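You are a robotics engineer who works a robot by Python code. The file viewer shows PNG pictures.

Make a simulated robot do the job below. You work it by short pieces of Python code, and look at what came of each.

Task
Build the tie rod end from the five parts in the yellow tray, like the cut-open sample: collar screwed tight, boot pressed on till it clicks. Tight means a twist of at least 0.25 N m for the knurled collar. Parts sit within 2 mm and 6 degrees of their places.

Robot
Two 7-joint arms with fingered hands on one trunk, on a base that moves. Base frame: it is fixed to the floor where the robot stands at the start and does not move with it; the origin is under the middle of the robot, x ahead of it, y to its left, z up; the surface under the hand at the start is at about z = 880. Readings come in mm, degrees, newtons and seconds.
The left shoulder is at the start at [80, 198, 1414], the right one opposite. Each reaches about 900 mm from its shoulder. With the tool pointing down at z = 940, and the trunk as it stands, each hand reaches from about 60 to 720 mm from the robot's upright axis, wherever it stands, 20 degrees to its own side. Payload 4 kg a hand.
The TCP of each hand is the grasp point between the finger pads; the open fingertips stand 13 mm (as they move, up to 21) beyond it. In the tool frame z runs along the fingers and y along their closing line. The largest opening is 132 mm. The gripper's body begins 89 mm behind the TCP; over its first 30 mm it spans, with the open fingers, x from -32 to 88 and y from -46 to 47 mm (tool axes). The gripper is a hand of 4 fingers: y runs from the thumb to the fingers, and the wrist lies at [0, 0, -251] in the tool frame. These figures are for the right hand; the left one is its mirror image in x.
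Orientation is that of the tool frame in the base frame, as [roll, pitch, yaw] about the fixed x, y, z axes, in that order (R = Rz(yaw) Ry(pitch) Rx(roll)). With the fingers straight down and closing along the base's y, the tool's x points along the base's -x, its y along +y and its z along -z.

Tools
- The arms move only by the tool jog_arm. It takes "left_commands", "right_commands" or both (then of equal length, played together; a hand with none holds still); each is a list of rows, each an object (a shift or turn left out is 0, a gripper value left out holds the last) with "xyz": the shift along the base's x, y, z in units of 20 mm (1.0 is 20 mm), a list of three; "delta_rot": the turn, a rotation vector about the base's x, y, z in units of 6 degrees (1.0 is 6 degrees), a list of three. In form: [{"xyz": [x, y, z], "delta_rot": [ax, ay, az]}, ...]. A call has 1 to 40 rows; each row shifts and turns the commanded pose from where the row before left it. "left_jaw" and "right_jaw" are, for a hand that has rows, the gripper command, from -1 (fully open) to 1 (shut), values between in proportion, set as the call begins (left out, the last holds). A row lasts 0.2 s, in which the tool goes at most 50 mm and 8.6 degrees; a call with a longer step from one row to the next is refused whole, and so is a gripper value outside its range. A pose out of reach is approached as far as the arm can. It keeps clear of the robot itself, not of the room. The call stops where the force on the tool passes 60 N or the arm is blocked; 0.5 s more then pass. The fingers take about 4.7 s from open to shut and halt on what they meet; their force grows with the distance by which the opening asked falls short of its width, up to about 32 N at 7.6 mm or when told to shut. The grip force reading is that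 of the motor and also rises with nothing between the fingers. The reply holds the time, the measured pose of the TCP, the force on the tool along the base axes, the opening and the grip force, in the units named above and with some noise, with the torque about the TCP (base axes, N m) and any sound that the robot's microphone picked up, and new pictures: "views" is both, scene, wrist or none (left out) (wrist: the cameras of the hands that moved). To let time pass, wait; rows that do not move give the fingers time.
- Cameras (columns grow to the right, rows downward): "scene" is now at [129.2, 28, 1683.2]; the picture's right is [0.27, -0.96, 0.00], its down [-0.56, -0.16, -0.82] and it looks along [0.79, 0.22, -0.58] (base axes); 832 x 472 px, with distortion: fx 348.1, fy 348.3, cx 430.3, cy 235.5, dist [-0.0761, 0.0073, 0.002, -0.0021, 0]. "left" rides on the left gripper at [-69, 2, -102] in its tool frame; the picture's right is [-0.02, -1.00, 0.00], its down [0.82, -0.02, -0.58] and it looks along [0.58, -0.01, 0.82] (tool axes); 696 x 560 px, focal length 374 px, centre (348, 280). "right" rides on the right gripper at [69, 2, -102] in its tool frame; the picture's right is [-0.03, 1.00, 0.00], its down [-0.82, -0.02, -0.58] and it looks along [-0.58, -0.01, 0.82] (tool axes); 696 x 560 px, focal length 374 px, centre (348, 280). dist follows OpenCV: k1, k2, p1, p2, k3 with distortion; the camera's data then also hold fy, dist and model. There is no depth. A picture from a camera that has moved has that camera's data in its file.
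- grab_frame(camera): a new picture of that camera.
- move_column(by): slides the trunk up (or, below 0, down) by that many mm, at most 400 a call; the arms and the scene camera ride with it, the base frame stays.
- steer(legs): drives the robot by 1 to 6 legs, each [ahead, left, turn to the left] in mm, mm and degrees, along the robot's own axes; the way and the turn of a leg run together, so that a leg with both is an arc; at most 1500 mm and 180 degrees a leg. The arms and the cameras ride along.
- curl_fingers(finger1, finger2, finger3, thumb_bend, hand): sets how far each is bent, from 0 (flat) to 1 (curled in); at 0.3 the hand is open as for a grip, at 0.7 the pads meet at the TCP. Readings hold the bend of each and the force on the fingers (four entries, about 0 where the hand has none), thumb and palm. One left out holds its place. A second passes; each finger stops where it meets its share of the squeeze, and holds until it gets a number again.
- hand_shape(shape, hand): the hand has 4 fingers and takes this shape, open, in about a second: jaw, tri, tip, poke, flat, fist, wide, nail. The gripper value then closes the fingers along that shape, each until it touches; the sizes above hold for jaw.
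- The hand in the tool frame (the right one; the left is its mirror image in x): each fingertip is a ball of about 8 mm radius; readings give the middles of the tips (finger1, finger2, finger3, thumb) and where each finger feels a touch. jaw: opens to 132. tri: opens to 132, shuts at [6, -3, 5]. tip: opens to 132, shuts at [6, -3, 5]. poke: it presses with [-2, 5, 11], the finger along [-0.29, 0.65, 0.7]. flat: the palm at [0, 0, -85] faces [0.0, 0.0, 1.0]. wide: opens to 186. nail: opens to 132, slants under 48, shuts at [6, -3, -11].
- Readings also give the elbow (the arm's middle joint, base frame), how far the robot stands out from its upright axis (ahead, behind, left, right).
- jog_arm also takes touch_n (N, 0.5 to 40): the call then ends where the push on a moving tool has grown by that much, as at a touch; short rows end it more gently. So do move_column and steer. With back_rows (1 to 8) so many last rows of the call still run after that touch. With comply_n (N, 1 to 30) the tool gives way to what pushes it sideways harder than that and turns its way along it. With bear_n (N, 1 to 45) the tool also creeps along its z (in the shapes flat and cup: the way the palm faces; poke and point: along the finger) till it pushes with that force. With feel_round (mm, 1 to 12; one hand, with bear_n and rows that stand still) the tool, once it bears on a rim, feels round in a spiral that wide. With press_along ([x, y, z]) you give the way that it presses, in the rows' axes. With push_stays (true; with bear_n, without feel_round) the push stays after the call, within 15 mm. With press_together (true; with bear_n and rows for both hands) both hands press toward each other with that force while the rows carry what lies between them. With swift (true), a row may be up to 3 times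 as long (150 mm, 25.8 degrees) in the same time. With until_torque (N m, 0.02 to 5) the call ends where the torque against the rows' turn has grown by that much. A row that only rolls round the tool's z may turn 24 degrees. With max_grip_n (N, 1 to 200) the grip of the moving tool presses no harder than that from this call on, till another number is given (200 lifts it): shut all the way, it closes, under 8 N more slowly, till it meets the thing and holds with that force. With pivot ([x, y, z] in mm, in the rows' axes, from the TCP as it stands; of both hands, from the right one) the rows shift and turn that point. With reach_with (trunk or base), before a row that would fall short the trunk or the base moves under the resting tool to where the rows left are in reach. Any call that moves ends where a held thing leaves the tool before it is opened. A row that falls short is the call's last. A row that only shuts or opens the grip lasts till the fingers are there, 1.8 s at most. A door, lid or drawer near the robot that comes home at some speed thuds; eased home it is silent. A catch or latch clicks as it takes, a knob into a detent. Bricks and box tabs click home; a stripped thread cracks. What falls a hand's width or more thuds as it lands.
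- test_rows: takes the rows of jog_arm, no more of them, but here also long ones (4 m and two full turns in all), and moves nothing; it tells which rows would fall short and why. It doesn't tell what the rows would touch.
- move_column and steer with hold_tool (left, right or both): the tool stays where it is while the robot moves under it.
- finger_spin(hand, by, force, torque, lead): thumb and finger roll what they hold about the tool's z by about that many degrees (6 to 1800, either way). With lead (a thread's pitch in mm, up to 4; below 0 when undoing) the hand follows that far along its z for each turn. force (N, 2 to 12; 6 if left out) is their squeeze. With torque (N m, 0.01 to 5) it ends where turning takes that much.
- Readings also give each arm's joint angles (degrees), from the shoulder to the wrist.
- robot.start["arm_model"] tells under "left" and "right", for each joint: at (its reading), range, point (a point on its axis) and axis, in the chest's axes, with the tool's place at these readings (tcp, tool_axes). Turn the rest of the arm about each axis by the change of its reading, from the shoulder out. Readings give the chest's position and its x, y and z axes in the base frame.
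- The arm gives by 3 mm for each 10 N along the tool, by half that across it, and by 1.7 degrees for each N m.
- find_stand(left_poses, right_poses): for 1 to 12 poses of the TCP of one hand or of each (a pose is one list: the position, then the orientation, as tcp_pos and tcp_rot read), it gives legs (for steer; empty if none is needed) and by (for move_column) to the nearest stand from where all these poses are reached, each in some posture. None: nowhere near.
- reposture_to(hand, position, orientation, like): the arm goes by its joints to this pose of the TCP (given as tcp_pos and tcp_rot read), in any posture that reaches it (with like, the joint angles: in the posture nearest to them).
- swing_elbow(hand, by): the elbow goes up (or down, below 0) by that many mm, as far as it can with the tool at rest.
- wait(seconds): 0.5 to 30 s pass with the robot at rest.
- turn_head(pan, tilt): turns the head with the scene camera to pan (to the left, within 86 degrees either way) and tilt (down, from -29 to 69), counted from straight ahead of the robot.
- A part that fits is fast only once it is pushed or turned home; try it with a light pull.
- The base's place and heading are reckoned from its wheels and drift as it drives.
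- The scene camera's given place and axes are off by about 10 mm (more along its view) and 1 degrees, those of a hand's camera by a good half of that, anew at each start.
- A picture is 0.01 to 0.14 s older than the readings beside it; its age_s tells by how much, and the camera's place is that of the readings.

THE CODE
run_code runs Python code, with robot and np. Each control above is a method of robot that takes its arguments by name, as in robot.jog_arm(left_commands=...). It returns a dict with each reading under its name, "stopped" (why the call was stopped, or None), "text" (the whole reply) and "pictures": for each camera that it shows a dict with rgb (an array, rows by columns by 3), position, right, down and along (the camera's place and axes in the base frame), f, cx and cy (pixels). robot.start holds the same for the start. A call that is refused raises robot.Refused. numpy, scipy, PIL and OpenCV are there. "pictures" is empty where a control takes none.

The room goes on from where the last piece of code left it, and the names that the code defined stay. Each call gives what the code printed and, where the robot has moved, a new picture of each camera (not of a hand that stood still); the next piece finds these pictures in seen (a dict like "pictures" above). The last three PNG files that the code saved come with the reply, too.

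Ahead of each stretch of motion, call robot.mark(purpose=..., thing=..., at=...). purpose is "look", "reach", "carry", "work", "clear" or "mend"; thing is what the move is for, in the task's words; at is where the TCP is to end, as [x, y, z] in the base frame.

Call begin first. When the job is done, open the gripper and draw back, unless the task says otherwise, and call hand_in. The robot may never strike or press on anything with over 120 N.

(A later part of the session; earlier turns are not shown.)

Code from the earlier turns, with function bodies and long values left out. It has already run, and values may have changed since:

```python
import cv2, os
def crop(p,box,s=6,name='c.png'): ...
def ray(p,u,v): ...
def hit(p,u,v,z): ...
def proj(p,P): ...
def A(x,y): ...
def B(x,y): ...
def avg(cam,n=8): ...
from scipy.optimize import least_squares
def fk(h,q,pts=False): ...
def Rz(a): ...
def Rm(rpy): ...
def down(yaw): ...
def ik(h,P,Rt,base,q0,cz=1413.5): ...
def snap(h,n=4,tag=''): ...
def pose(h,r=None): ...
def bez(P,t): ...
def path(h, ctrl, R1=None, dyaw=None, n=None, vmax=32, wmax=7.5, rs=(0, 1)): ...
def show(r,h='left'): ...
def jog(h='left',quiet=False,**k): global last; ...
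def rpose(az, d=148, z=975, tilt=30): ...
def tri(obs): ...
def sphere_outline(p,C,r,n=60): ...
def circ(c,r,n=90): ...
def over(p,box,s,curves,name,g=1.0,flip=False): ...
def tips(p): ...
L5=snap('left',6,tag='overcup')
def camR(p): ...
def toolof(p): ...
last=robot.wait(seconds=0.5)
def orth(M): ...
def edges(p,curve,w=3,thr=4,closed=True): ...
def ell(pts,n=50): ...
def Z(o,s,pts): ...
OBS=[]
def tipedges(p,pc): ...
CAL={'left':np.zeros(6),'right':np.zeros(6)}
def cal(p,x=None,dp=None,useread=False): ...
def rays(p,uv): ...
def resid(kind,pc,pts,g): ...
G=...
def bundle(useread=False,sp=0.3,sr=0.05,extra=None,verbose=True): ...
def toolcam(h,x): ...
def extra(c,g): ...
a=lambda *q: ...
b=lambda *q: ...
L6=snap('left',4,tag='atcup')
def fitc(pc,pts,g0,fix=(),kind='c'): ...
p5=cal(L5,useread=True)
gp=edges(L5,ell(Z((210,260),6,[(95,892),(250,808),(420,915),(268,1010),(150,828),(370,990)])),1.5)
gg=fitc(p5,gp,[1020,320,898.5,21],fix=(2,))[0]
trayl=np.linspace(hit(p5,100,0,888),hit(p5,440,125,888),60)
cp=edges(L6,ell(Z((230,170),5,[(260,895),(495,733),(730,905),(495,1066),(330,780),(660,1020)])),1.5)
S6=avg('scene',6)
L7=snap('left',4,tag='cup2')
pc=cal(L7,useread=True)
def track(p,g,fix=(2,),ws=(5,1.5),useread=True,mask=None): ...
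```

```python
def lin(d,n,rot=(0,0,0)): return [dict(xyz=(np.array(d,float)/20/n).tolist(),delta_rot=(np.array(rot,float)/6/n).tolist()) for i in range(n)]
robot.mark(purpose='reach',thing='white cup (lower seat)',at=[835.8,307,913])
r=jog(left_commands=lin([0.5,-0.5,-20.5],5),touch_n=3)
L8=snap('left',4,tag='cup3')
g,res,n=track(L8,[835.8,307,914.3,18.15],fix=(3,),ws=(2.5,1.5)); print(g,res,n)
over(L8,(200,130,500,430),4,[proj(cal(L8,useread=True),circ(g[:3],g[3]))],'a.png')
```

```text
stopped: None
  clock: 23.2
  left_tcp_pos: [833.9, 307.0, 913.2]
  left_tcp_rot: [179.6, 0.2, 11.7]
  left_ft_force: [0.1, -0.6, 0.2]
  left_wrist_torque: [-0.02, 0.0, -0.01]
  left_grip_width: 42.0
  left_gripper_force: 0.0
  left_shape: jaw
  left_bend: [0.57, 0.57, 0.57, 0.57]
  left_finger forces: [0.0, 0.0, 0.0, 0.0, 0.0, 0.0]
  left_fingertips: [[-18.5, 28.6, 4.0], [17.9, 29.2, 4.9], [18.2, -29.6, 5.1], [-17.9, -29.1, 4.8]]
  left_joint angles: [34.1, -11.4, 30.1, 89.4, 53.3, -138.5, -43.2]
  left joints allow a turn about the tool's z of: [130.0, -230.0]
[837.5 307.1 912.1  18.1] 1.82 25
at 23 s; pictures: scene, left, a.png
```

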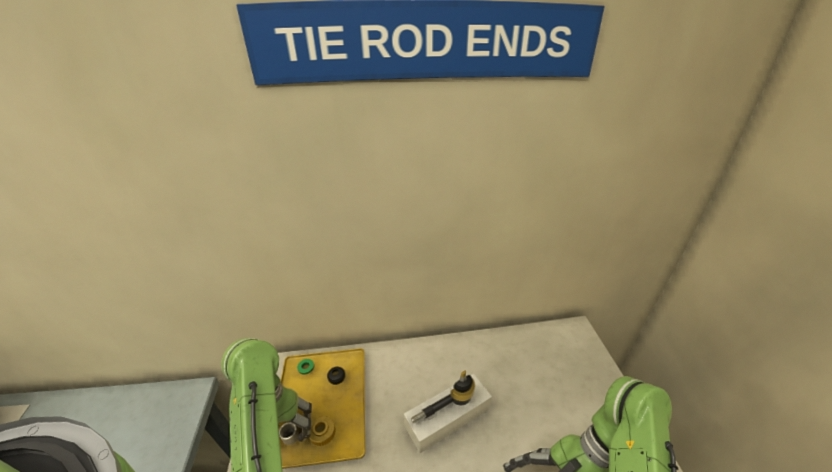

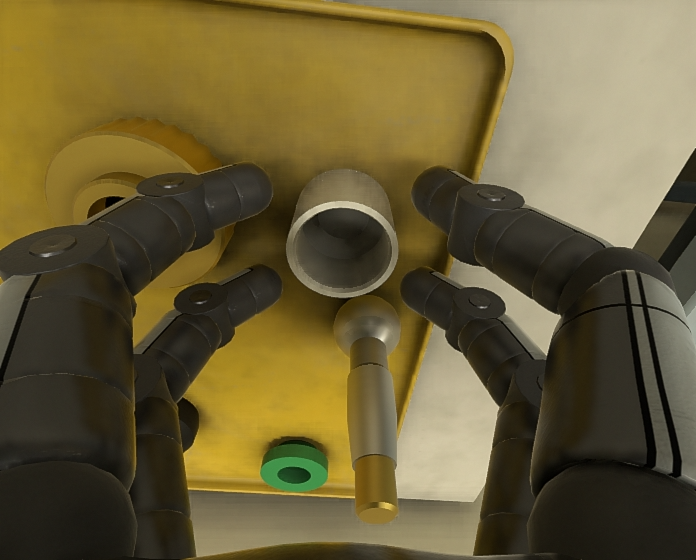

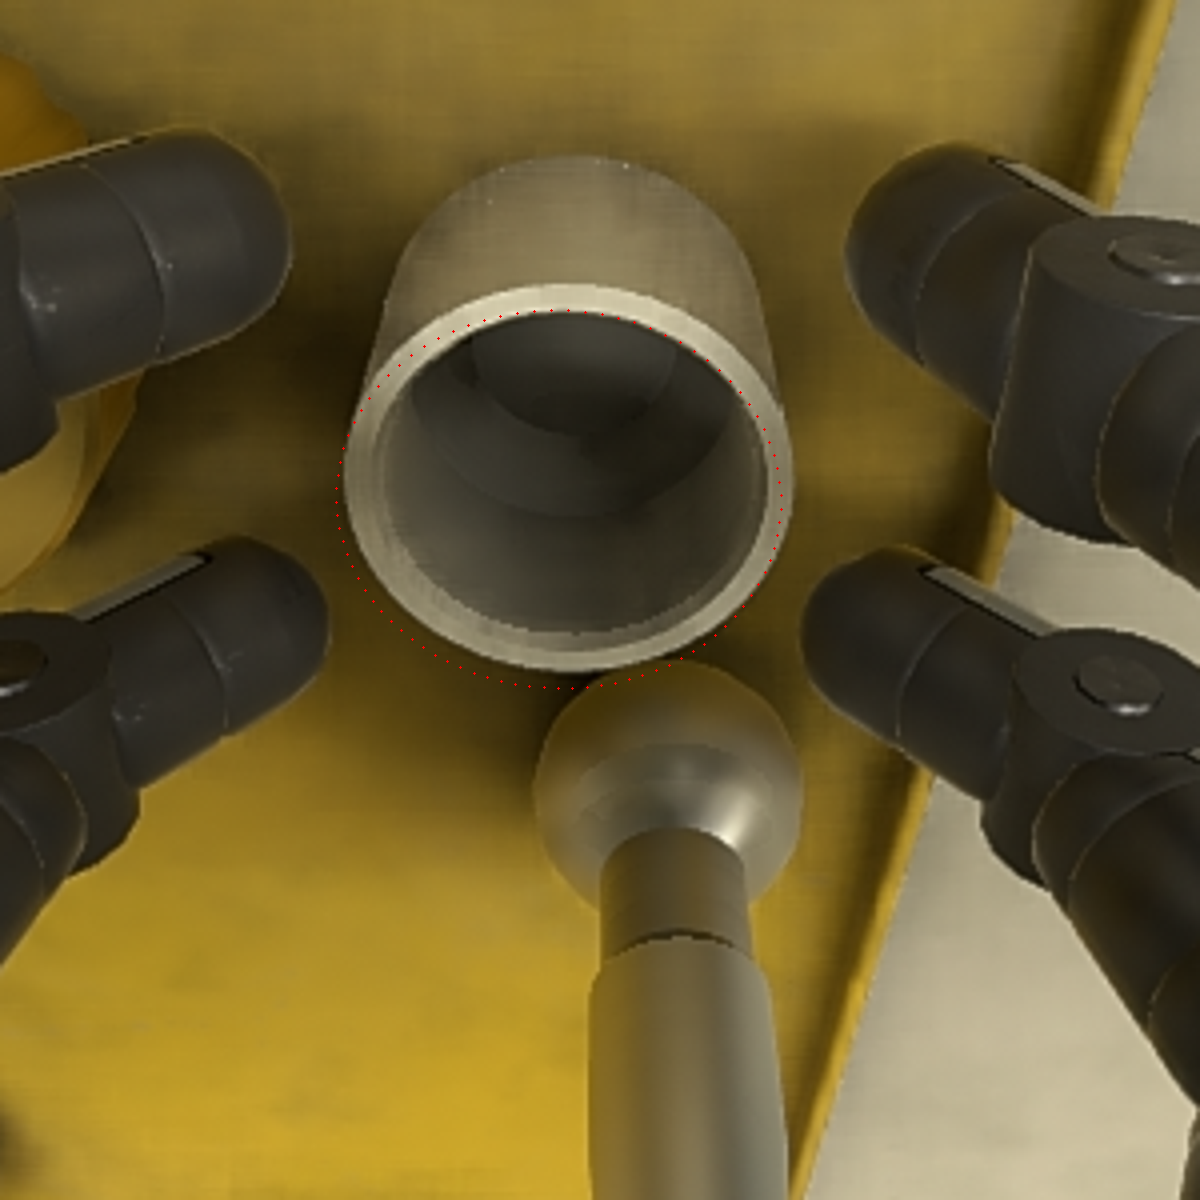

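```python
TC=toolcam('left',CAL['left'])
cp=edges(L8,ell(Z((200,130),4,[(344,480),(570,283),(795,483),(570,672),(410,345),(728,620)])),1.5)
g=fitc(TC,cp,[0,0,0,18.15],fix=(3,)); print(g)
assert np.linalg.norm(g[0][:2])<2.5
r=jog(left_commands=lin([0,0,0],1),left_jaw=1,max_grip_n=12)
L9=snap('left',4,tag='cupheld'); crop(L9,(200,130,500,430),4,'a.png')
```

```text
(array([ 1.2, -0.2,  0.6, 18.1]), 0.51)
stopped: None
  clock: 25.0
  left_tcp_pos: [834.0, 307.2, 912.8]
  left_tcp_rot: [179.6, 0.1, 11.8]
  left_ft_force: [-0.7, -0.2, -1.4]
  left_mean force: [0.23, 0.11, 0.07]
  left_wrist_torque: [0.02, 0.01, 0.0]
  left_grip_width: 13.3
  left_gripper_force: 12.0
  left_shape: jaw
  left_bend: [0.67, 0.67, 0.67, 0.67]
  left_finger forces: [10.5, 10.0, 10.1, 0.1, 8.8, 0.0]
  left_fingertips: [[-18.5, 14.2, 5.6], [18.1, 14.4, 4.7], [17.3, -14.0, 3.9], [-18.6, -12.5, 5.7]]
  left_touch: [[-15.0, 9.9, 4.5], [14.8, 10.8, 5.1], [15.2, -9.4, 4.9], [-14.9, -9.1, 5.1]]
  left_joint angles: [34.1, -11.3, 30.0, 89.4, 53.1, -138.3, -43.3]
  left joints allow a turn about the tool's z of: [130.0, -230.0]
at 25 s; pictures: scene, left, a.png
```

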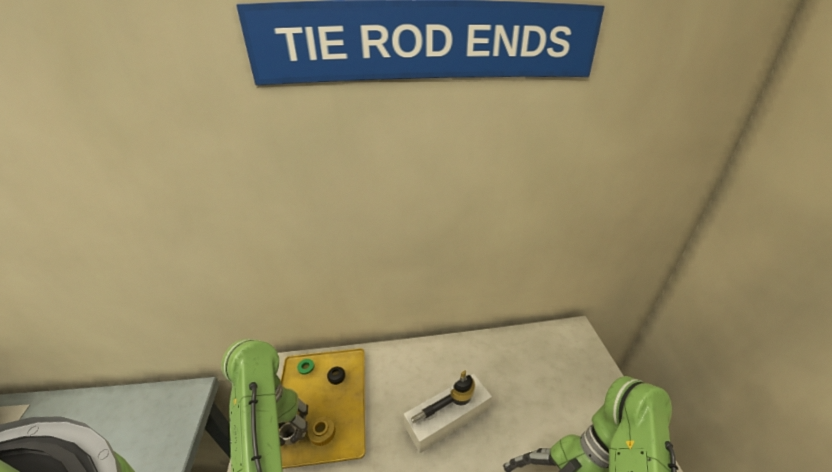

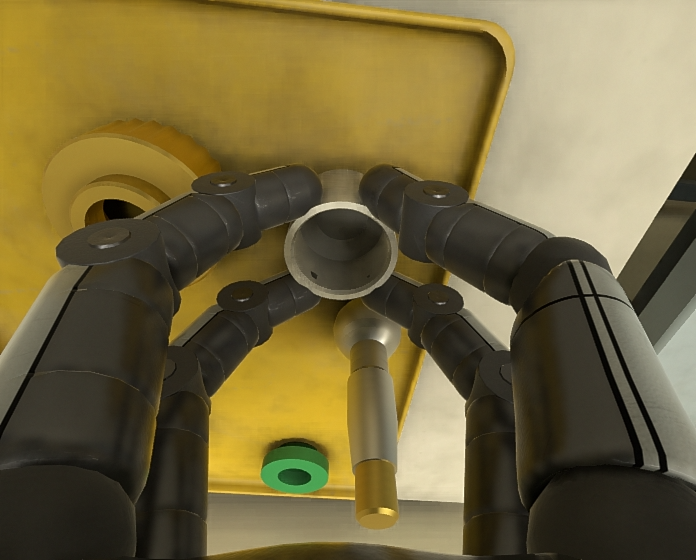

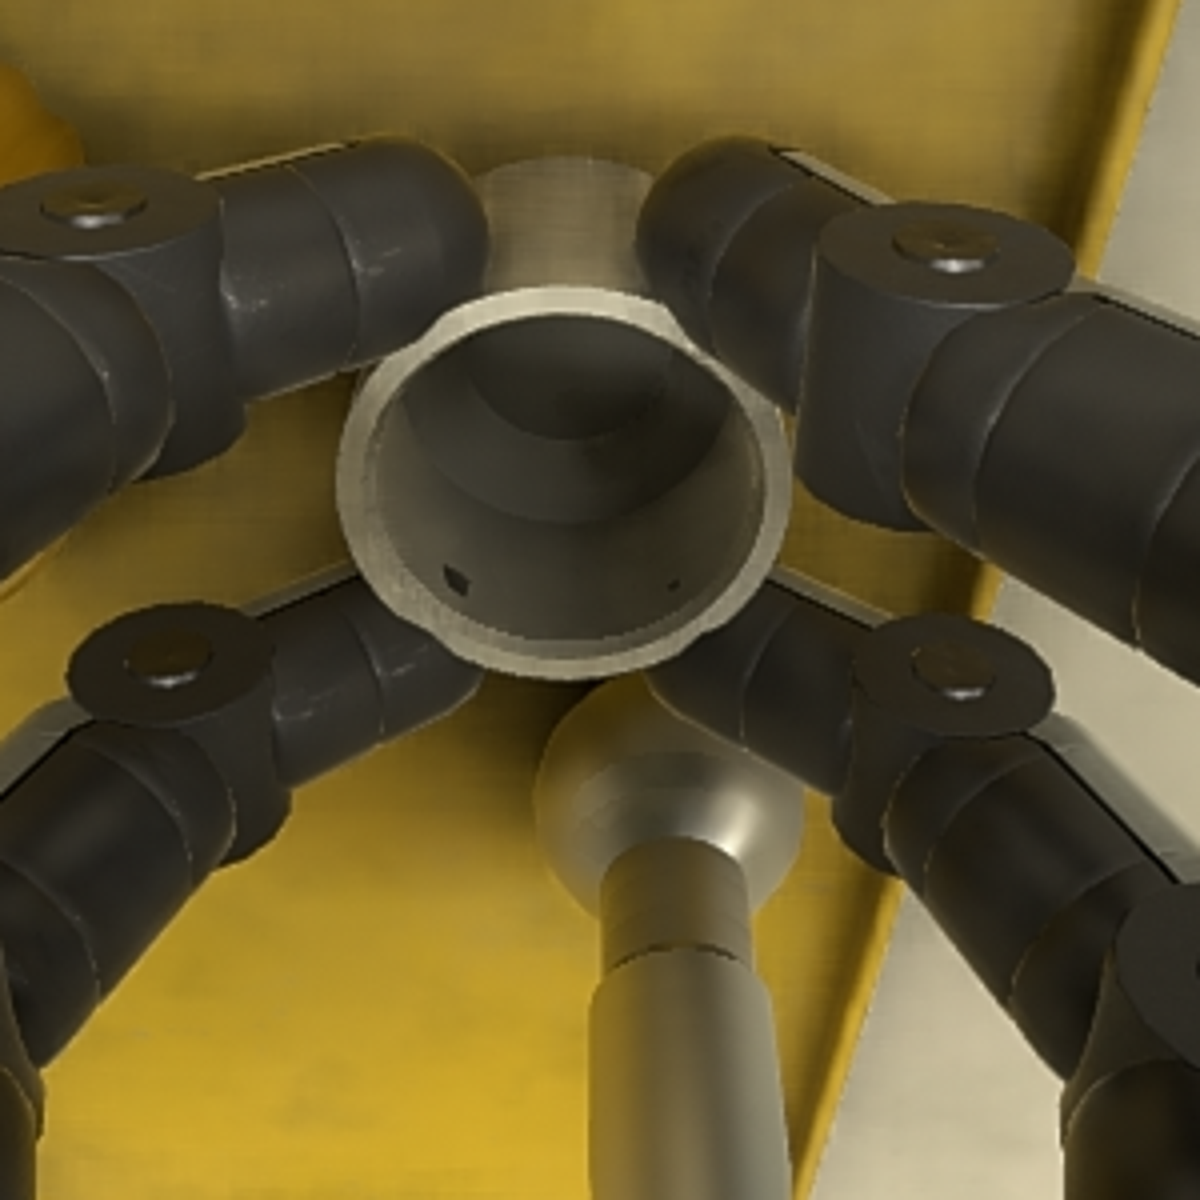

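```python
robot.mark(purpose='carry',thing='white cup (lower seat)',at=[609.6,-50.8,943])
rows=path('left',[[828,305,985],[790,270,1005],[670,40,1010],[630,-45,997]],down(25))
print(len(rows),robot.test_rows(left_commands=rows)['text'].split('\n')[0])
r=jog(left_commands=rows)
L10=snap('left',4,tag='h1'); R10=snap('right',6,tag='h1')
over(L10,(200,50,500,350),4,[proj(cal(L10,useread=True),circ(G['bore'][:3],G['bore'][3]))],'a.png')
```

```text
24 left hand would fall short: row 13, 14, 15, 16, 17, 18, 19, 20, 21, 22, 23, 24 (row 13: the arm would meet the robot's body; short by 29.0 mm and 1.0 degrees; another posture of the arm reaches the last pose; with reach_with the robot looks for a place from which the rows are in reach)
stopped: stopped in row 13 (left hand): the arm was blocked (arm near the robot's body); the commanded pose is now the measured one
  clock: 28.4
  left_tcp_pos: [770.0, 216.9, 993.9]
  left_tcp_rot: [-180.0, 0.3, 18.3]
  left_ft_force: [0.4, 0.0, -0.8]
  left_wrist_torque: [0.03, 0.06, -0.02]
  left_grip_width: 13.5
  left_gripper_force: 11.7
  left_shape: jaw
  left_bend: [0.67, 0.67, 0.67, 0.67]
  left_finger forces: [10.4, 10.1, 10.0, 0.1, 9.3, 0.1]
  left_fingertips: [[-18.5, 14.2, 5.6], [18.1, 14.4, 4.7], [17.3, -14.0, 3.9], [-18.5, -12.1, 5.4]]
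  left_touch: [[-15.3, 10.1, 5.7], [15.1, 11.1, 5.2], [15.2, -10.0, 5.2], [-15.4, -8.8, 4.9]]
  left_joint angles: [19.9, -40.7, 62.8, 93.8, 67.5, -156.6, -7.9]
  left hand out of reach, approached as far as the arm can: row 13 (row 13: the arm would meet the robot's body; short by 10.0 mm and 0.0 degrees)
  left joints allow a turn about the tool's z of: [170.0, -10.0]
  stops so far: 1
  stopped in row 13 (left hand): the arm was blocked (arm near the robot's body); the commanded pose is now the measured one
at 28 s; pictures: scene, left, a.png
```

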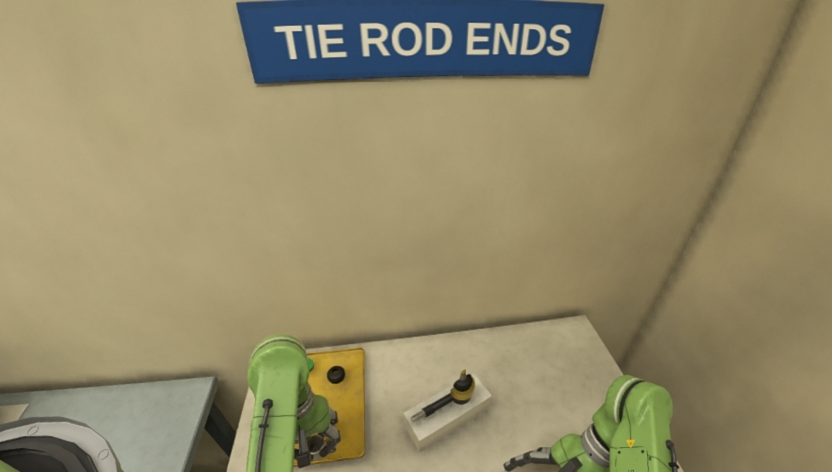

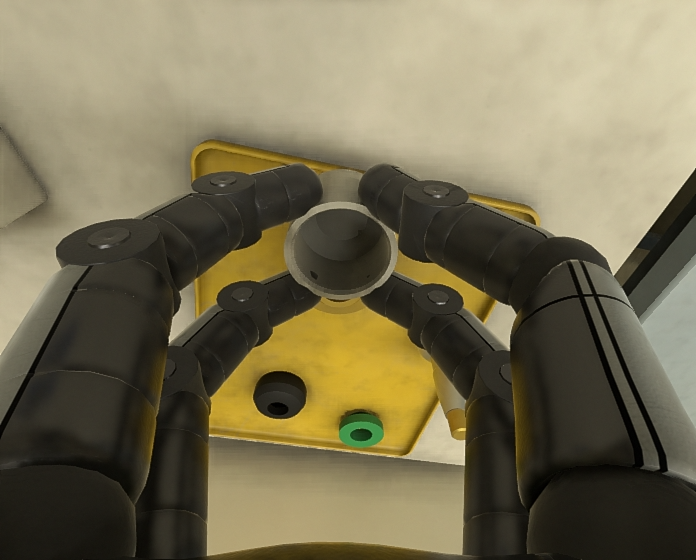

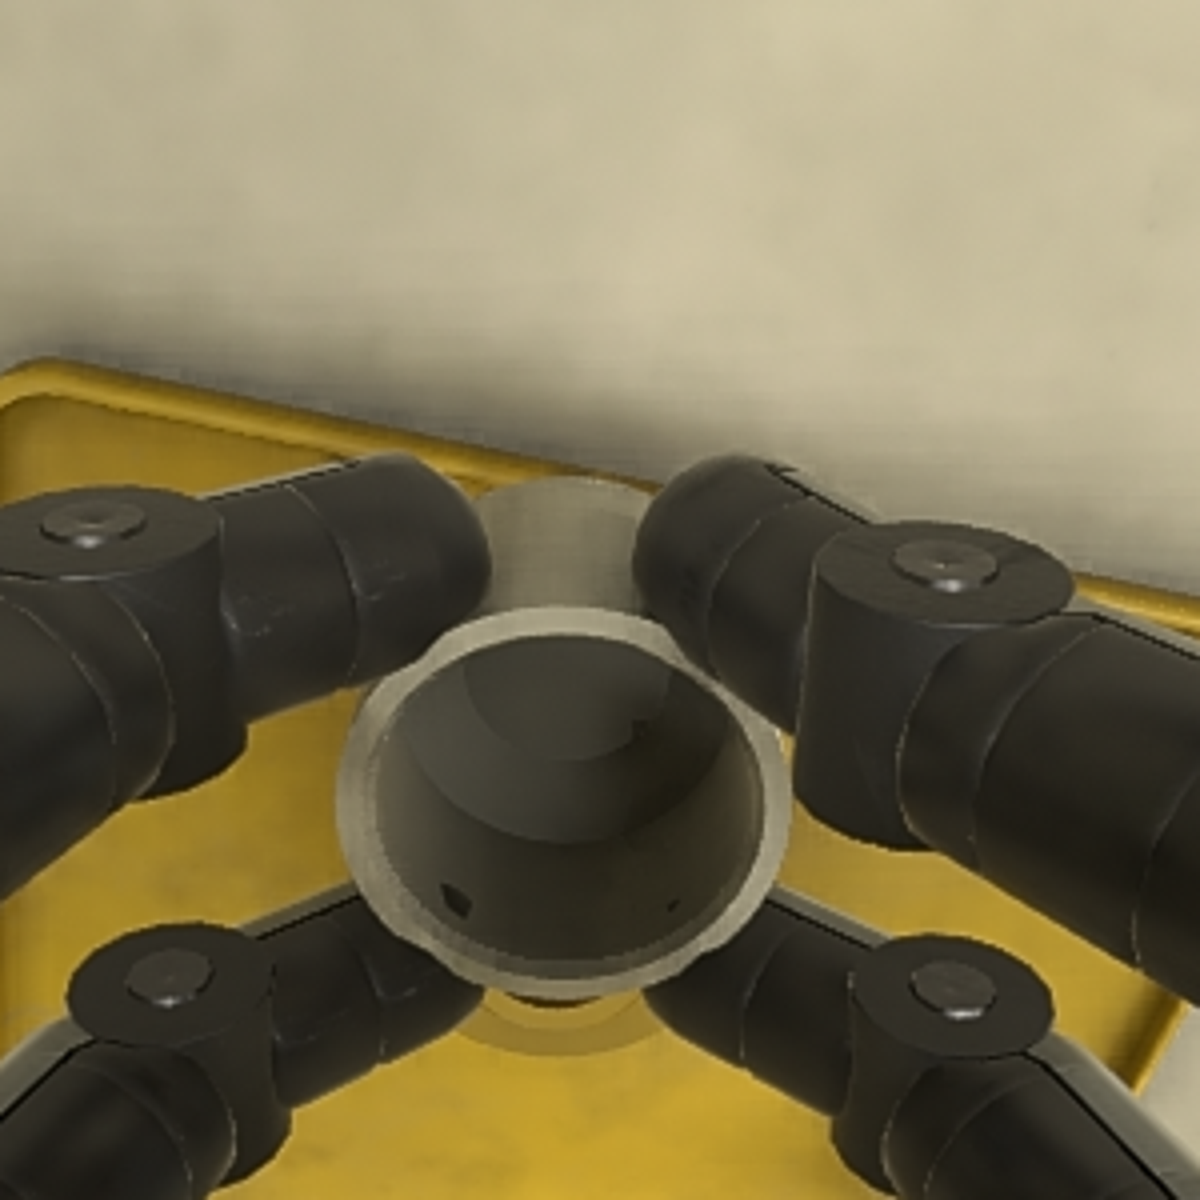

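```python
def T(rows): return robot.test_rows(left_commands=rows)['text'].split('\n')[0]
def go(rows,**k):
    t=T(rows); assert t.startswith('every row'),t
    return jog(left_commands=rows,**k)
for c in ([[800,130,995],[750,0,997],[632,-47,997]],[[785,130,995],[730,10,997],[632,-47,997]]):
    rows=path('left',c,down(25)); print(len(rows),T(rows))
    print('  down',T(rows+lin([-22,-4,-27],3)+lin([0,0,-40],3)))
    print('  up',T(rows+lin([-22,-4,0],3)+lin([0,0,45],3)))
    print('  turn',T(rows+lin([-22,-4,-27],3)+lin([0,0,-30],3)+lin([0,0,0],10,[0,0,-200])))
```

```text
14 every row is in reach
  down every row is in reach
  up every row is in reach
  turn every row is in reach
13 every row is in reach
  down every row is in reach
  up every row is in reach
  turn every row is in reach
at 28 s; pictures: scene
```

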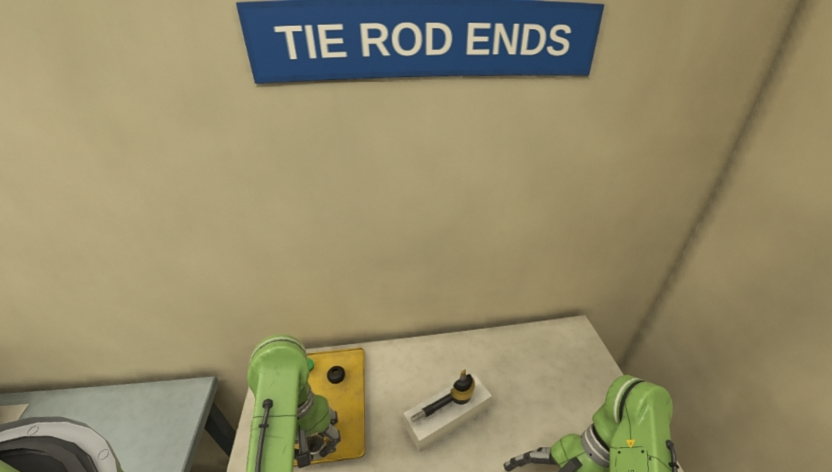

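```python
robot.mark(purpose='carry',thing='white cup (lower seat)',at=[609.6,-50.8,943])
r=go(path('left',[[795,130,995],[745,5,997],[632,-45,997]],down(25)))
L10=snap('left',4,tag='h1'); R10=snap('right',6,tag='h1')
over(L10,(200,20,500,320),4,[proj(cal(L10,useread=True),circ(G['bore'][:3],G['bore'][3]))],'a.png')
over(R10,(230,230,470,470),4,[proj(cal(R10,useread=True),circ(G['bore'][:3],G['bore'][3]))],'b.png',flip=True)
```

```text
stopped: None
  clock: 32.2
  left_tcp_pos: [634.5, -45.7, 999.0]
  left_tcp_rot: [-179.8, -0.3, 25.0]
  left_ft_force: [-1.3, 0.2, -0.7]
  left_wrist_torque: [0.0, -0.01, -0.03]
  left_grip_width: 14.0
  left_gripper_force: 12.2
  left_shape: jaw
  left_bend: [0.67, 0.67, 0.67, 0.66]
  left_finger forces: [11.2, 11.1, 10.8, 0.1, 10.6, 0.0]
  left_fingertips: [[-18.4, 13.6, 4.3], [18.1, 14.4, 4.7], [17.3, -14.0, 3.9], [-19.6, -11.4, 4.2]]
  left_touch: [[-15.1, 10.1, 4.1], [15.9, 10.9, 4.6], [15.4, -10.2, 4.2], [-15.4, -9.0, 4.8]]
  left_joint angles: [-44.3, -51.9, 81.0, 79.7, 53.8, -140.1, 49.4]
  left joints allow a turn about the tool's z of: [240.0, -130.0]
  stops so far: 1
at 32 s; pictures: scene, left, a.png, b.png
```

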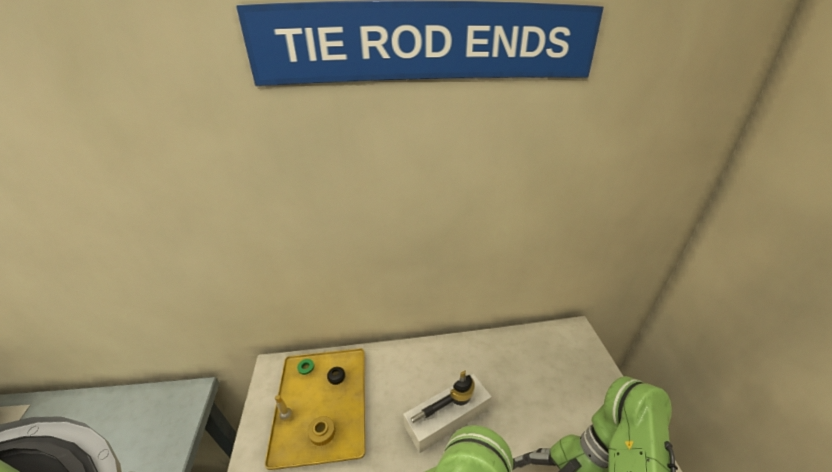

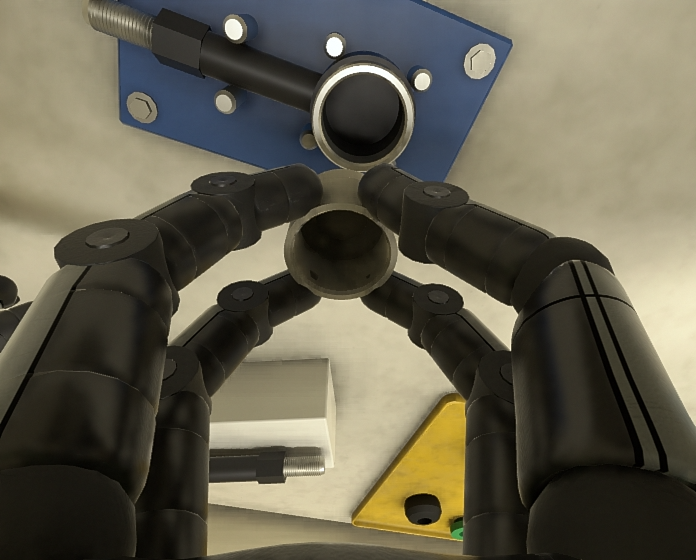

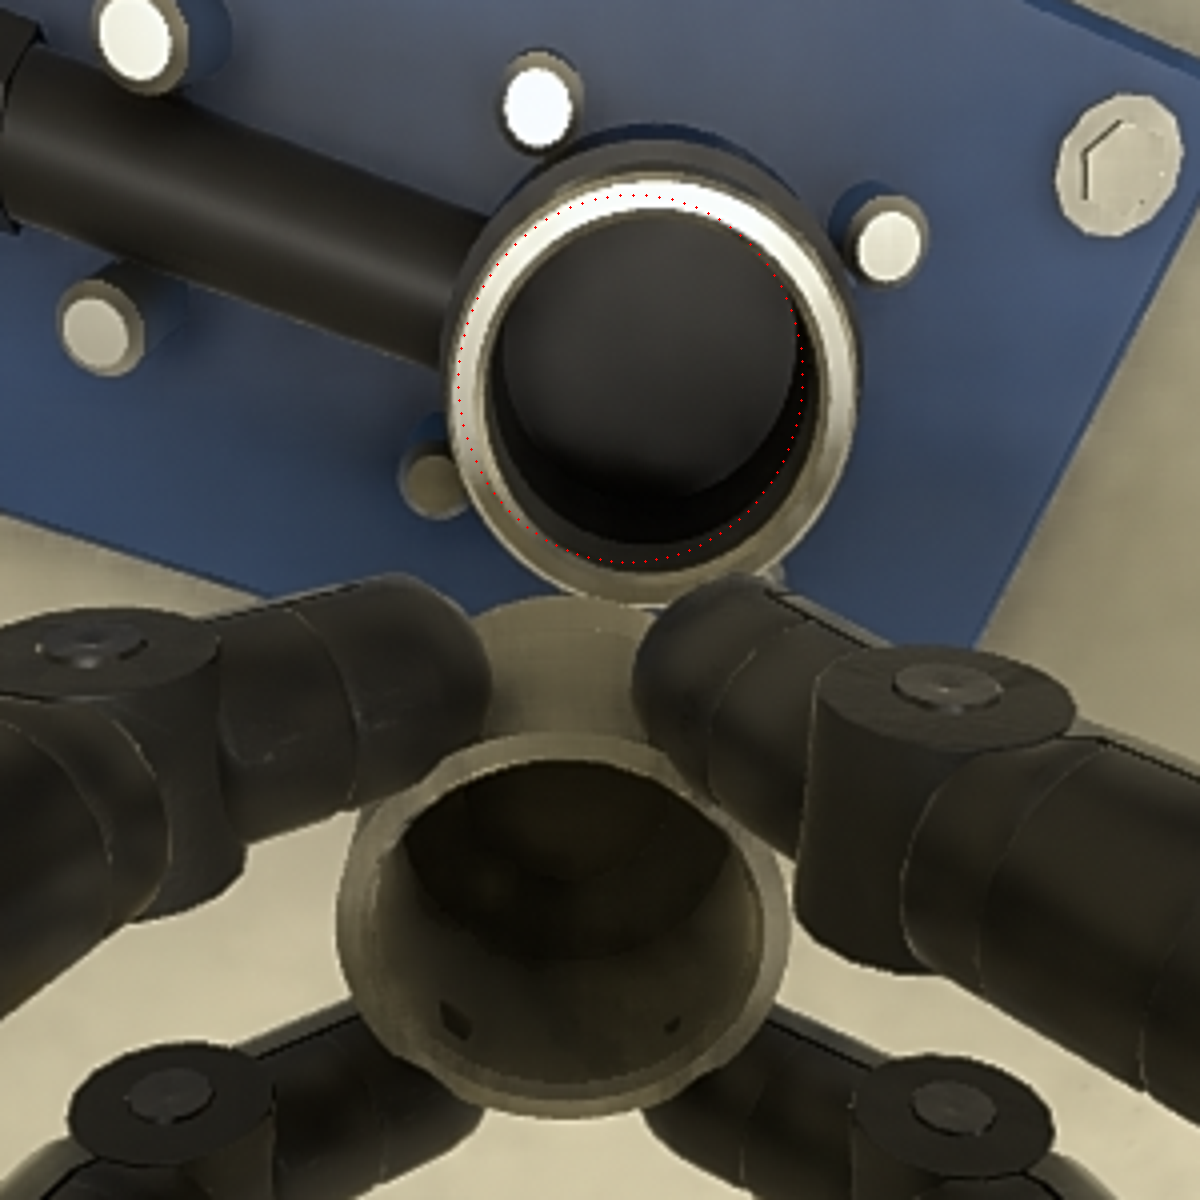

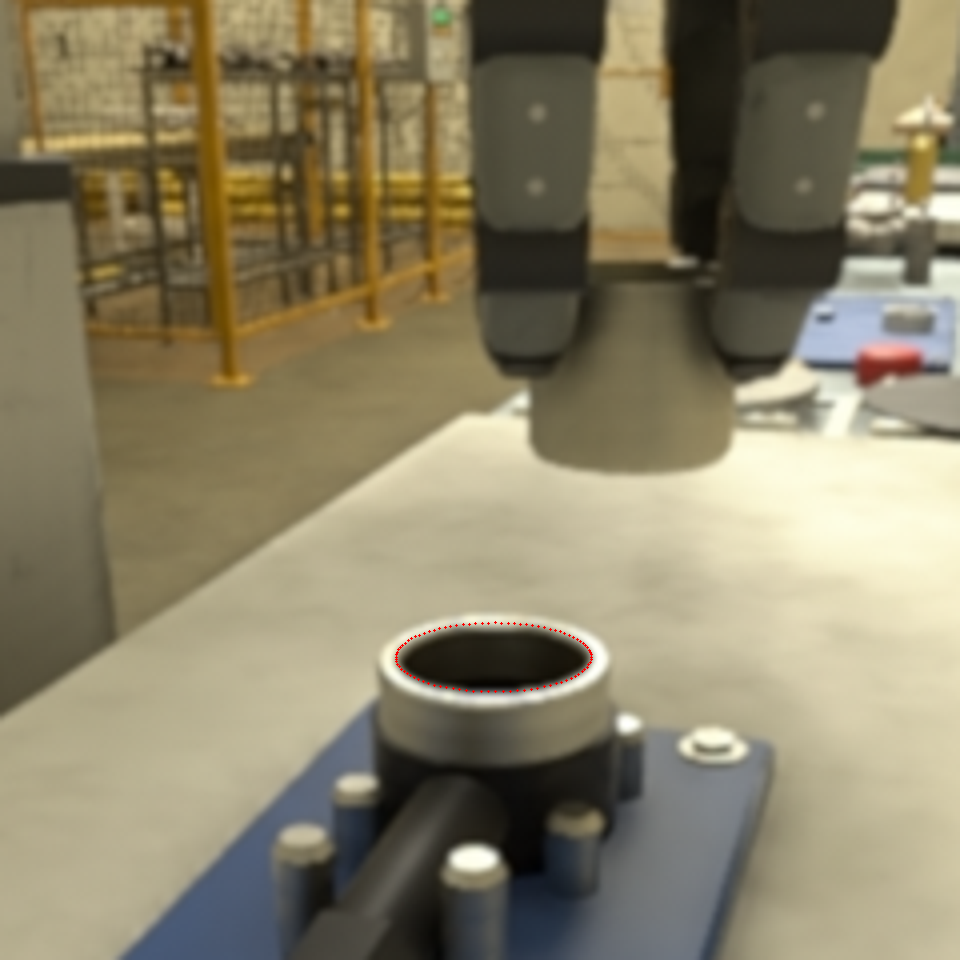

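```python
a=lambda *q:Z((200,20),4,q)
be=edges(L10,ell(a((484,390),(655,208),(820,385),(648,572),(535,260),(770,520))),1.5)
OBS.append(('bore','c',L10,be))
OBS+= [('pin_f','p',L10,a((96,329))),('pin_n','p',L10,a((134,36))),('pin_h','p',L10,a((434,483)))]
OBS.append(('bolt_fr','p',L10,np.array([[139.5,107.5]])))
G['green']=list(gg); OBS.append(('green','c',L5,gp))
G['cup2']=[835.5,307,914,18.15]
OBS.append(('cup2','c',L6,edges(L6,ell(Z((230,170),5,[(260,895),(495,733),(730,905),(495,1066),(330,780),(660,1020)])),1.5)))
OBS.append(('cup2','c',L7,edges(L7,ell(Z((200,130),4,[(354,360),(555,178),(758,365),(555,545),(412,232),(700,492)])),1.5)))
OBS.append(('cup2','c',L8,cp))
def greenedge(p,g):
    pc=cal(p,useread=True); im=p['rgb'].astype(float); c=proj(pc,g[:3])[0]
    m=((im[...,1]>1.35*im[...,0])&(im[...,1]>1.3*im[...,2])); 
    lv=np.percentile(im[...,1][m],75); m&=im[...,1]>0.82*lv
    cs=cv2.findContours(m.astype(np.uint8),cv2.RETR_EXTERNAL,cv2.CHAIN_APPROX_NONE)[0]; c=max(cs,key=cv2.contourArea)[:,0]
    return edges(p,ell(c),1.5)
for p in (L6,L7,L8): OBS.append(('green','c',p,greenedge(p,gg)))
OBS.append(('studtop','p',L7,np.array([[367,447.5]])))
c0,g0,dp0=bundle(False,.7,.12,extra); c,g,dp=bundle(True,.7,.12,extra); CAL.update(c); G.update(g)
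print(dp0[:,:3]);print(dp[:,:3])
TC=toolcam('left',CAL['left'])
print('bore world',fitc(cal(L10,useread=True),be,G['bore'],fix=(2,)),fitc(cal(L10),be,G['bore'],fix=(2,)),toolof(L10)[0])
ce=a((335,915),(792,915),(565,1119),(565,728),(350,845),(775,850),(362,1005),(765,1005),(480,1103),(650,1103))
print('cup tool',fitc(TC,ce,[0,0,0,18.15],fix=(3,)))
print('cup bottom tool',fitc(TC,a((475,617),(520,599),(565,594),(610,600),(650,617)),[0,0,30.5,17.9],fix=(2,3)))
```

```text
cost 68.0 L [7.13, -2.46, -0.55, 0.09, 0.24, 0.11] sd [0.32, 0.33, 0.31, 0.11, 0.12, 0.11] R [2.11, -0.5, -1.24, 0.16, 0.05, -0.63]
   cup [795.1 296.  913.9  18.3] [0.4 0.5 0.8 0.1] [0.5, 0.7, 1.1]
   cupfloor [795.  296.1 886.3   9.9] [0.4 0.5 1.1 0.1] [0.4, 0.9]
   colhole [845.1 239.3 910.2  11.9] [0.4 0.4 0.8 0.1] [0.4, 0.7, 1.2]
   coltop [845.1 239.6 903.   28.4] [0.4 0.4 0.9 0.1] [0.6, 0.5, 1.5]
   studtop [880.8 329.8 971.4] [0.6 0.5 0.6] [0.0, 0.2, 0.1]
   ball [880.7 329.9 895.4  14.8] [0.6 0.5 1.  0.1] [0.6, 0.2]
   tcorner [417.3 366.8 885.8] [828.7 412.7 378. ] [0.0]
   bolt_fr [ 659.  -148.9  895.6] [0.6 0.6 0.8] [0.4, 0.7, 0.1]
   bolt_fl [638.4   3.5 896.1] [0.9 0.7 0.9] [0.1, 0.1]
   pin_f [ 631.  -107.2  917.7] [0.6 0.6 0.7] [0.3, 0.4, 0.1]
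   pin_n [ 602.5 -111.2  917.4] [0.6 0.6 0.8] [0.6, 0.9, 0.2]
   pin_h [632.5 -66.3 907.7] [0.6 0.6 0.8] [0.1, 0.3, 0.1]
   bore [608.3 -49.1 927.8  18.7] [0.6 0.6 0.8 0.1] [1.4, 1.0, 1.3]
   green [1005.7  316.6  900.    20.8] [3.  0.6 1.8 0.3] [0.8, 0.4, 0.4, 0.5]
   cup2 [834.4 308.4 914.8  18.1] [1.  0.4 1.5 0.2] [0.6, 0.5, 0.4]
cost 66.2 L [6.97, -2.5, -0.65, 0.13, 0.26, 0.21] sd [0.32, 0.34, 0.31, 0.11, 0.12, 0.11] R [2.26, -0.15, -1.19, 0.29, -0.02, -0.57]
   cup [795.5 294.8 914.8  18.1] [0.4 0.4 0.8 0.1] [0.5, 0.7, 1.1]
   cupfloor [795.5 294.9 887.4   9.7] [0.4 0.5 1.1 0.1] [0.4, 0.9]
   colhole [844.9 238.6 910.9  11.8] [0.4 0.4 0.8 0.1] [0.3, 0.7, 1.2]
   coltop [844.9 238.9 903.7  28.1] [0.4 0.4 0.9 0.1] [0.6, 0.5, 1.5]
   studtop [880.5 328.1 971.4] [0.6 0.5 0.6] [0.2, 0.2, 0.1]
   ball [880.4 328.1 896.2  14.6] [0.6 0.5 1.  0.1] [0.6, 0.2]
   tcorner [418.1 367.8 885. ] [827.4 414.5 379. ] [0.0]
   bolt_fr [ 659.9 -148.6  895.9] [0.6 0.6 0.8] [0.3, 0.7, 0.1]
   bolt_fl [639.9   3.5 896.4] [0.9 0.7 0.9] [0.1, 0.1]
   pin_f [ 632. -107.  918.] [0.6 0.6 0.7] [0.3, 0.4, 0.0]
   pin_n [ 603.6 -110.9  917.6] [0.6 0.6 0.8] [0.6, 0.9, 0.1]
   pin_h [633.7 -66.1 907.9] [0.6 0.6 0.8] [0.1, 0.3, 0.1]
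   bore [609.5 -48.9 928.   18.7] [0.6 0.6 0.8 0.1] [1.4, 1.0, 1.3]
   green [1006.6  315.1  899.1   20.8] [3.  0.6 1.8 0.3] [0.9, 0.4, 0.4, 0.5]
   cup2 [836.1 307.7 913.   18.2] [1.  0.4 1.5 0.2] [0.6, 0.5, 0.4]
[[ 0.2 -0.3 -1.2]
 [ 0.3 -0.5  0.4]
 [-0.7  0.3  0.2]
 [-0.9  0.4 -0.1]
 [ 0.4  0.1  0.1]
 [ 0.5 -0.5 -0. ]
 [ 0.  -0.4 -0. ]
 [ 0.1  1.1  0.5]
 [ 0.  -0.   0.2]]
[[-0.3 -0.4 -0.4]
 [-0.3 -0.4 -0.4]
 [ 0.1 -0.3 -0.1]
 [-0.3  0.6 -0.1]
 [ 0.3  0.1  0.4]
 [ 0.  -0.7 -0.3]
 [ 0.   0.2 -0.3]
 [-0.4  0.6  0.3]
 [ 0.8  0.2  1. ]]
bore world (array([609.5, -48.1, 928. ,  18.7]), 1.26) (array([607.7, -48.4, 928. ,  18.7]), 1.26) [632.8 -46.  998.7]
cup tool (array([ 0.8,  0.2, -0.7, 18.1]), 1.35)
cup bottom tool (array([ 1.6,  0.5, 30.5, 17.9]), 0.65)
at 32 s; pictures: none, as the robot has not moved
```

```python
p10=cal(L10,useread=True)
FIX=dict(pin_a=hit(p10,*a((538,107))[0],908),pin_b=hit(p10,*a((889,246))[0],908),pin_f=hit(p10,*a((96,329))[0],918),pin_n=hit(p10,*a((134,36))[0],918),pin_h=hit(p10,*a((434,483))[0],908),
  wash_nl=hit(p10,*a((1119,166))[0],893.5))
BORE=np.array([609.5,-48.1,928.]); print(FIX)
P,R=pose('left')
r=go(path('left',[P+[-24,-2.4,-8],P+[-26.3,-2.6,-22],P+[-26.3,-2.6,-36]],n=8))
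L11=snap('left',4,tag='h2'); R11=snap('right',8,tag='h2')
def xs(pc,P): 
    q=proj(pc,P)[0]; return q+np.array([[0,0],[1,0],[-1,0],[0,1],[0,-1]])
pc=cal(L11,useread=True)
over(L11,(130,20,490,320),4,[proj(pc,circ(BORE,18.7))]+[xs(pc,v) for v in FIX.values()],'a.png')
over(R11,(287,250,407,370),8,[proj(cal(R11,useread=True),circ(BORE,18.7))],'b.png',flip=True)
```

```text
{'pin_a': array([591.6, -70.7, 908. ]), 'pin_b': array([586.1, -28.6, 908. ]), 'pin_f': array([ 632.1, -106.3,  918. ]), 'pin_n': array([ 603.5, -110.2,  918. ]), 'pin_h': array([633.8, -65.4, 908. ]), 'wash_nl': array([567.1,  -5.1, 893.5])}
stopped: None
  clock: 34.4
  left_tcp_pos: [606.6, -48.4, 962.2]
  left_tcp_rot: [-179.8, -0.3, 25.0]
  left_ft_force: [-0.6, 0.0, -0.4]
  left_wrist_torque: [-0.04, 0.01, -0.03]
  left_grip_width: 14.0
  left_gripper_force: 11.8
  left_shape: jaw
  left_bend: [0.67, 0.67, 0.67, 0.66]
  left_finger forces: [10.8, 11.2, 10.7, 0.0, 10.6, 0.0]
  left_fingertips: [[-18.4, 13.6, 4.3], [18.1, 14.4, 4.7], [17.3, -14.0, 3.9], [-19.6, -11.4, 4.2]]
  left_touch: [[-15.6, 9.7, 4.3], [15.1, 10.4, 4.3], [15.4, -9.6, 5.5], [-15.0, -8.9, 4.7]]
  left_joint angles: [-49.6, -51.6, 74.5, 81.4, 47.9, -131.8, 48.9]
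  left joints allow a turn about the tool's z of: [240.0, -130.0]
  stops so far: 1
at 34 s; pictures: scene, left, a.png, b.png
```

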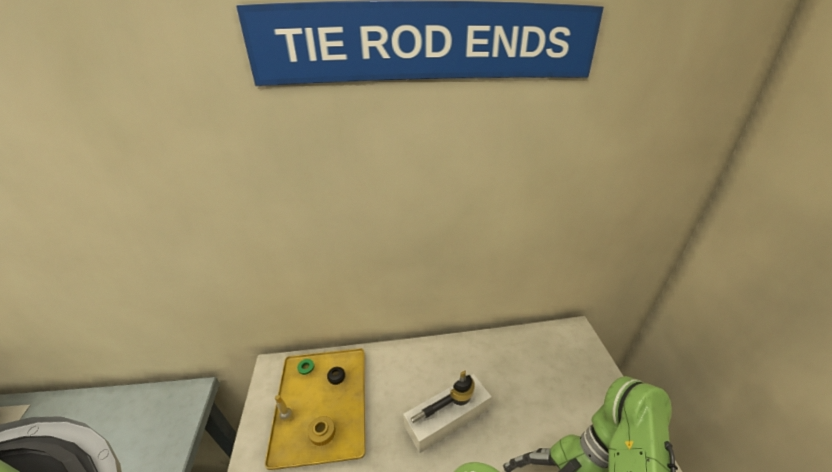

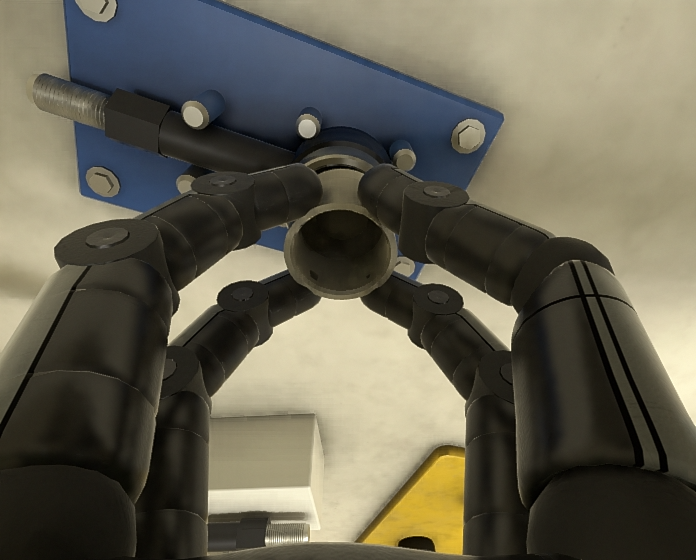

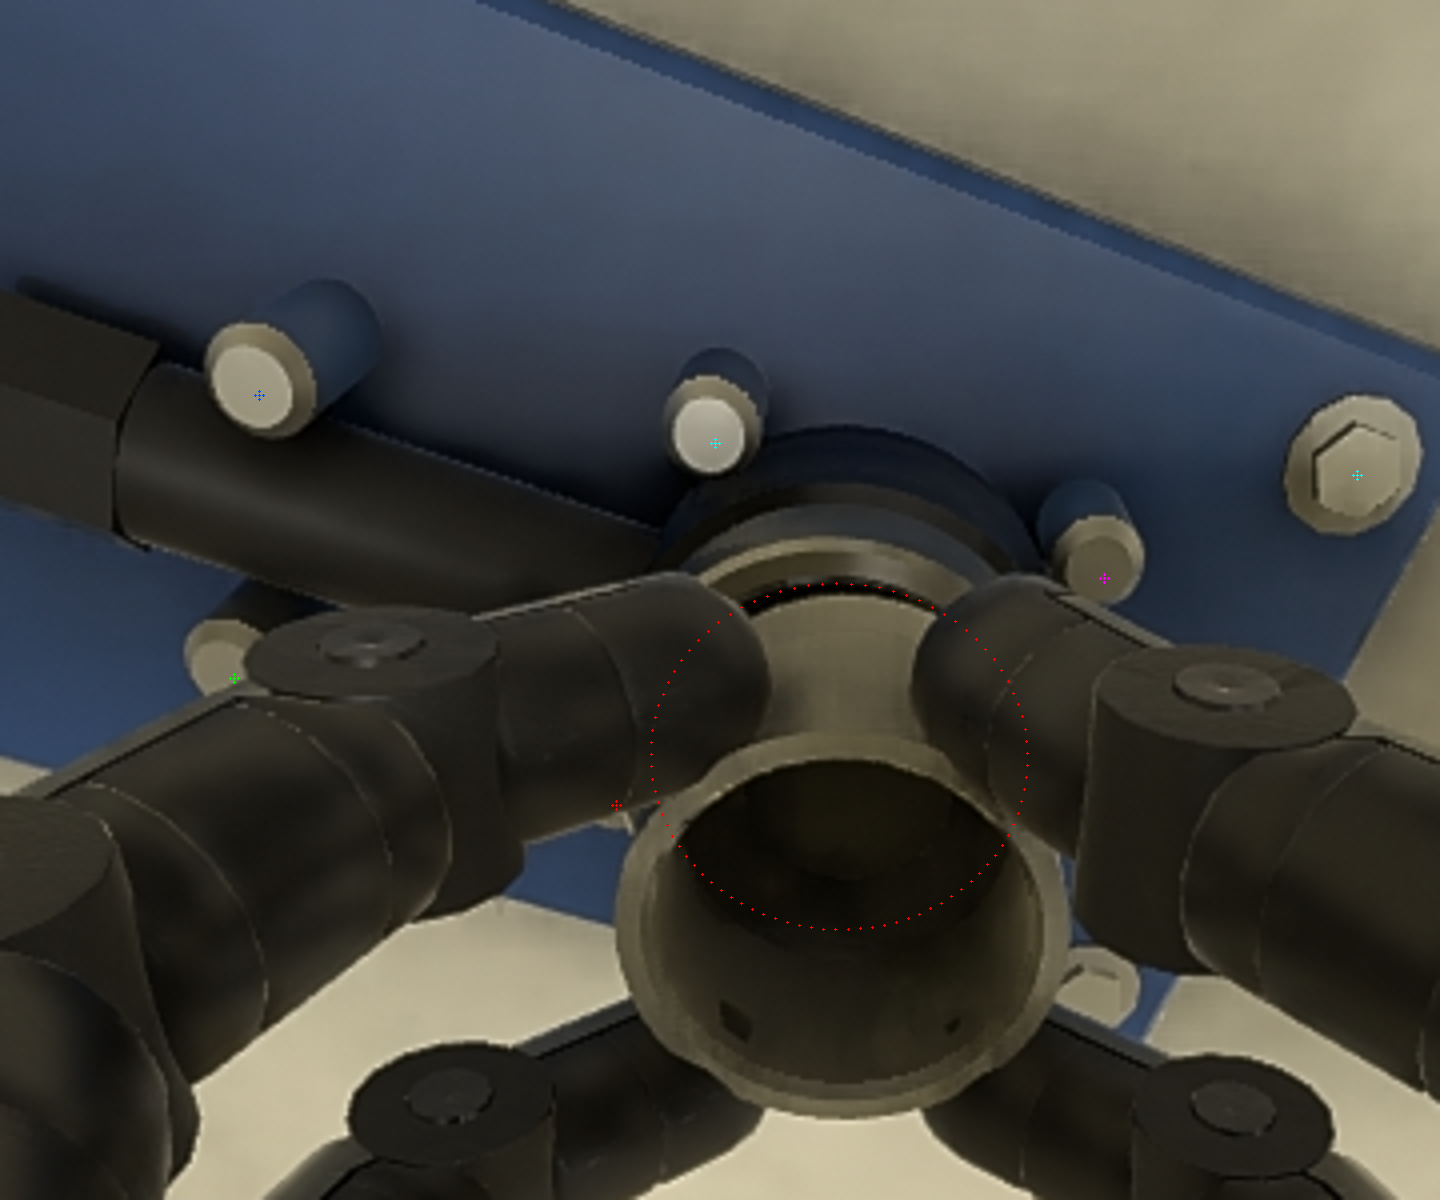

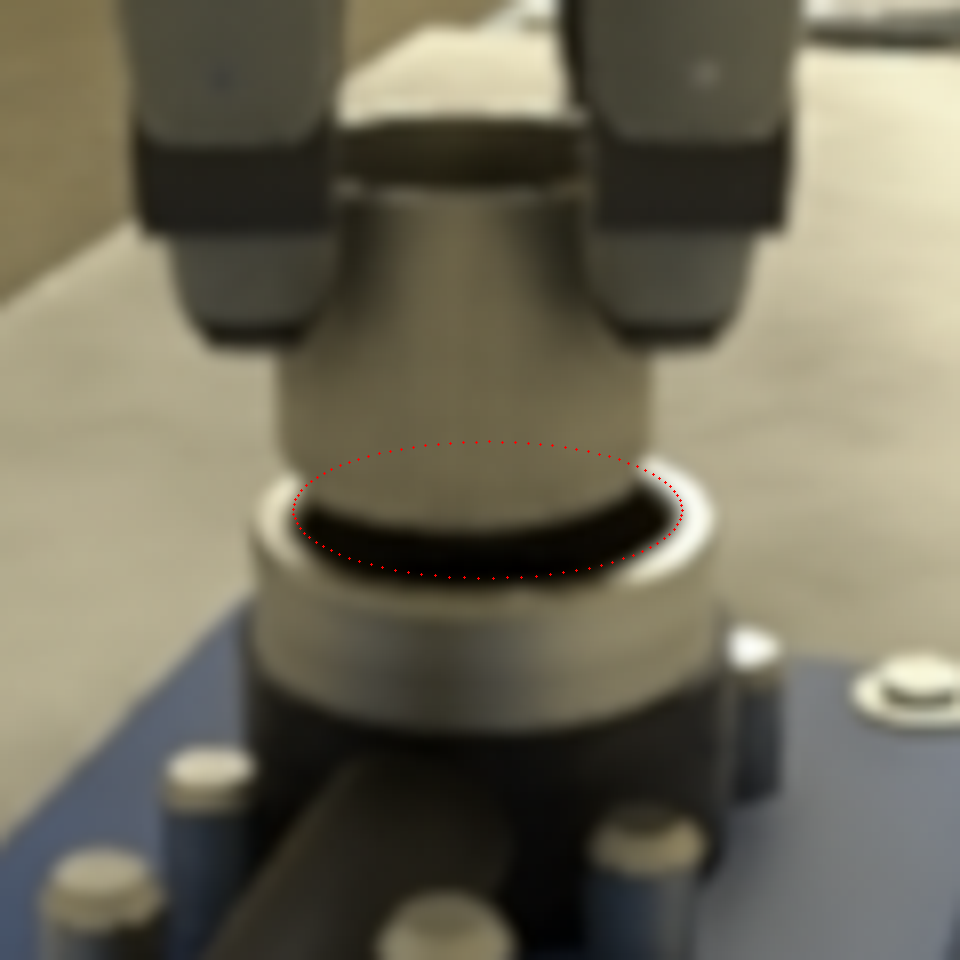

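```python
r=jog(left_commands=lin([1.9,-0.15,-1],2)+lin([0,0,-16],8),touch_n=4)
L12=snap('left',4,tag='h3'); R12=snap('right',6,tag='h3')
def rview(p,name='b.png',box=(287,250,407,370),s=8,curves=()): over(p,box,s,list(curves),name,flip=True,g=0.8)
rview(R12)
```

```text
stopped: None
  clock: 36.9
  left_tcp_pos: [609.2, -46.4, 944.7]
  left_tcp_rot: [-179.8, -0.3, 25.0]
  left_ft_force: [0.1, -1.5, -0.1]
  left_wrist_torque: [-0.02, 0.0, -0.01]
  left_grip_width: 14.4
  left_gripper_force: 11.9
  left_shape: jaw
  left_bend: [0.67, 0.66, 0.67, 0.66]
  left_finger forces: [10.1, 12.3, 11.4, 0.1, 12.7, 0.1]
  left_fingertips: [[-18.4, 13.6, 4.3], [18.1, 14.4, 4.7], [17.3, -14.0, 3.9], [-17.6, -13.1, 4.7]]
  left_touch: [[-14.6, 10.3, 4.0], [15.7, 10.7, 4.9], [15.3, -10.1, 5.3], [-14.6, -9.0, 3.7]]
  left_joint angles: [-49.1, -50.0, 71.1, 80.9, 45.6, -128.1, 46.0]
  left joints allow a turn about the tool's z of: [240.0, -130.0]
  stops so far: 1
at 37 s; pictures: scene, left, b.png
```

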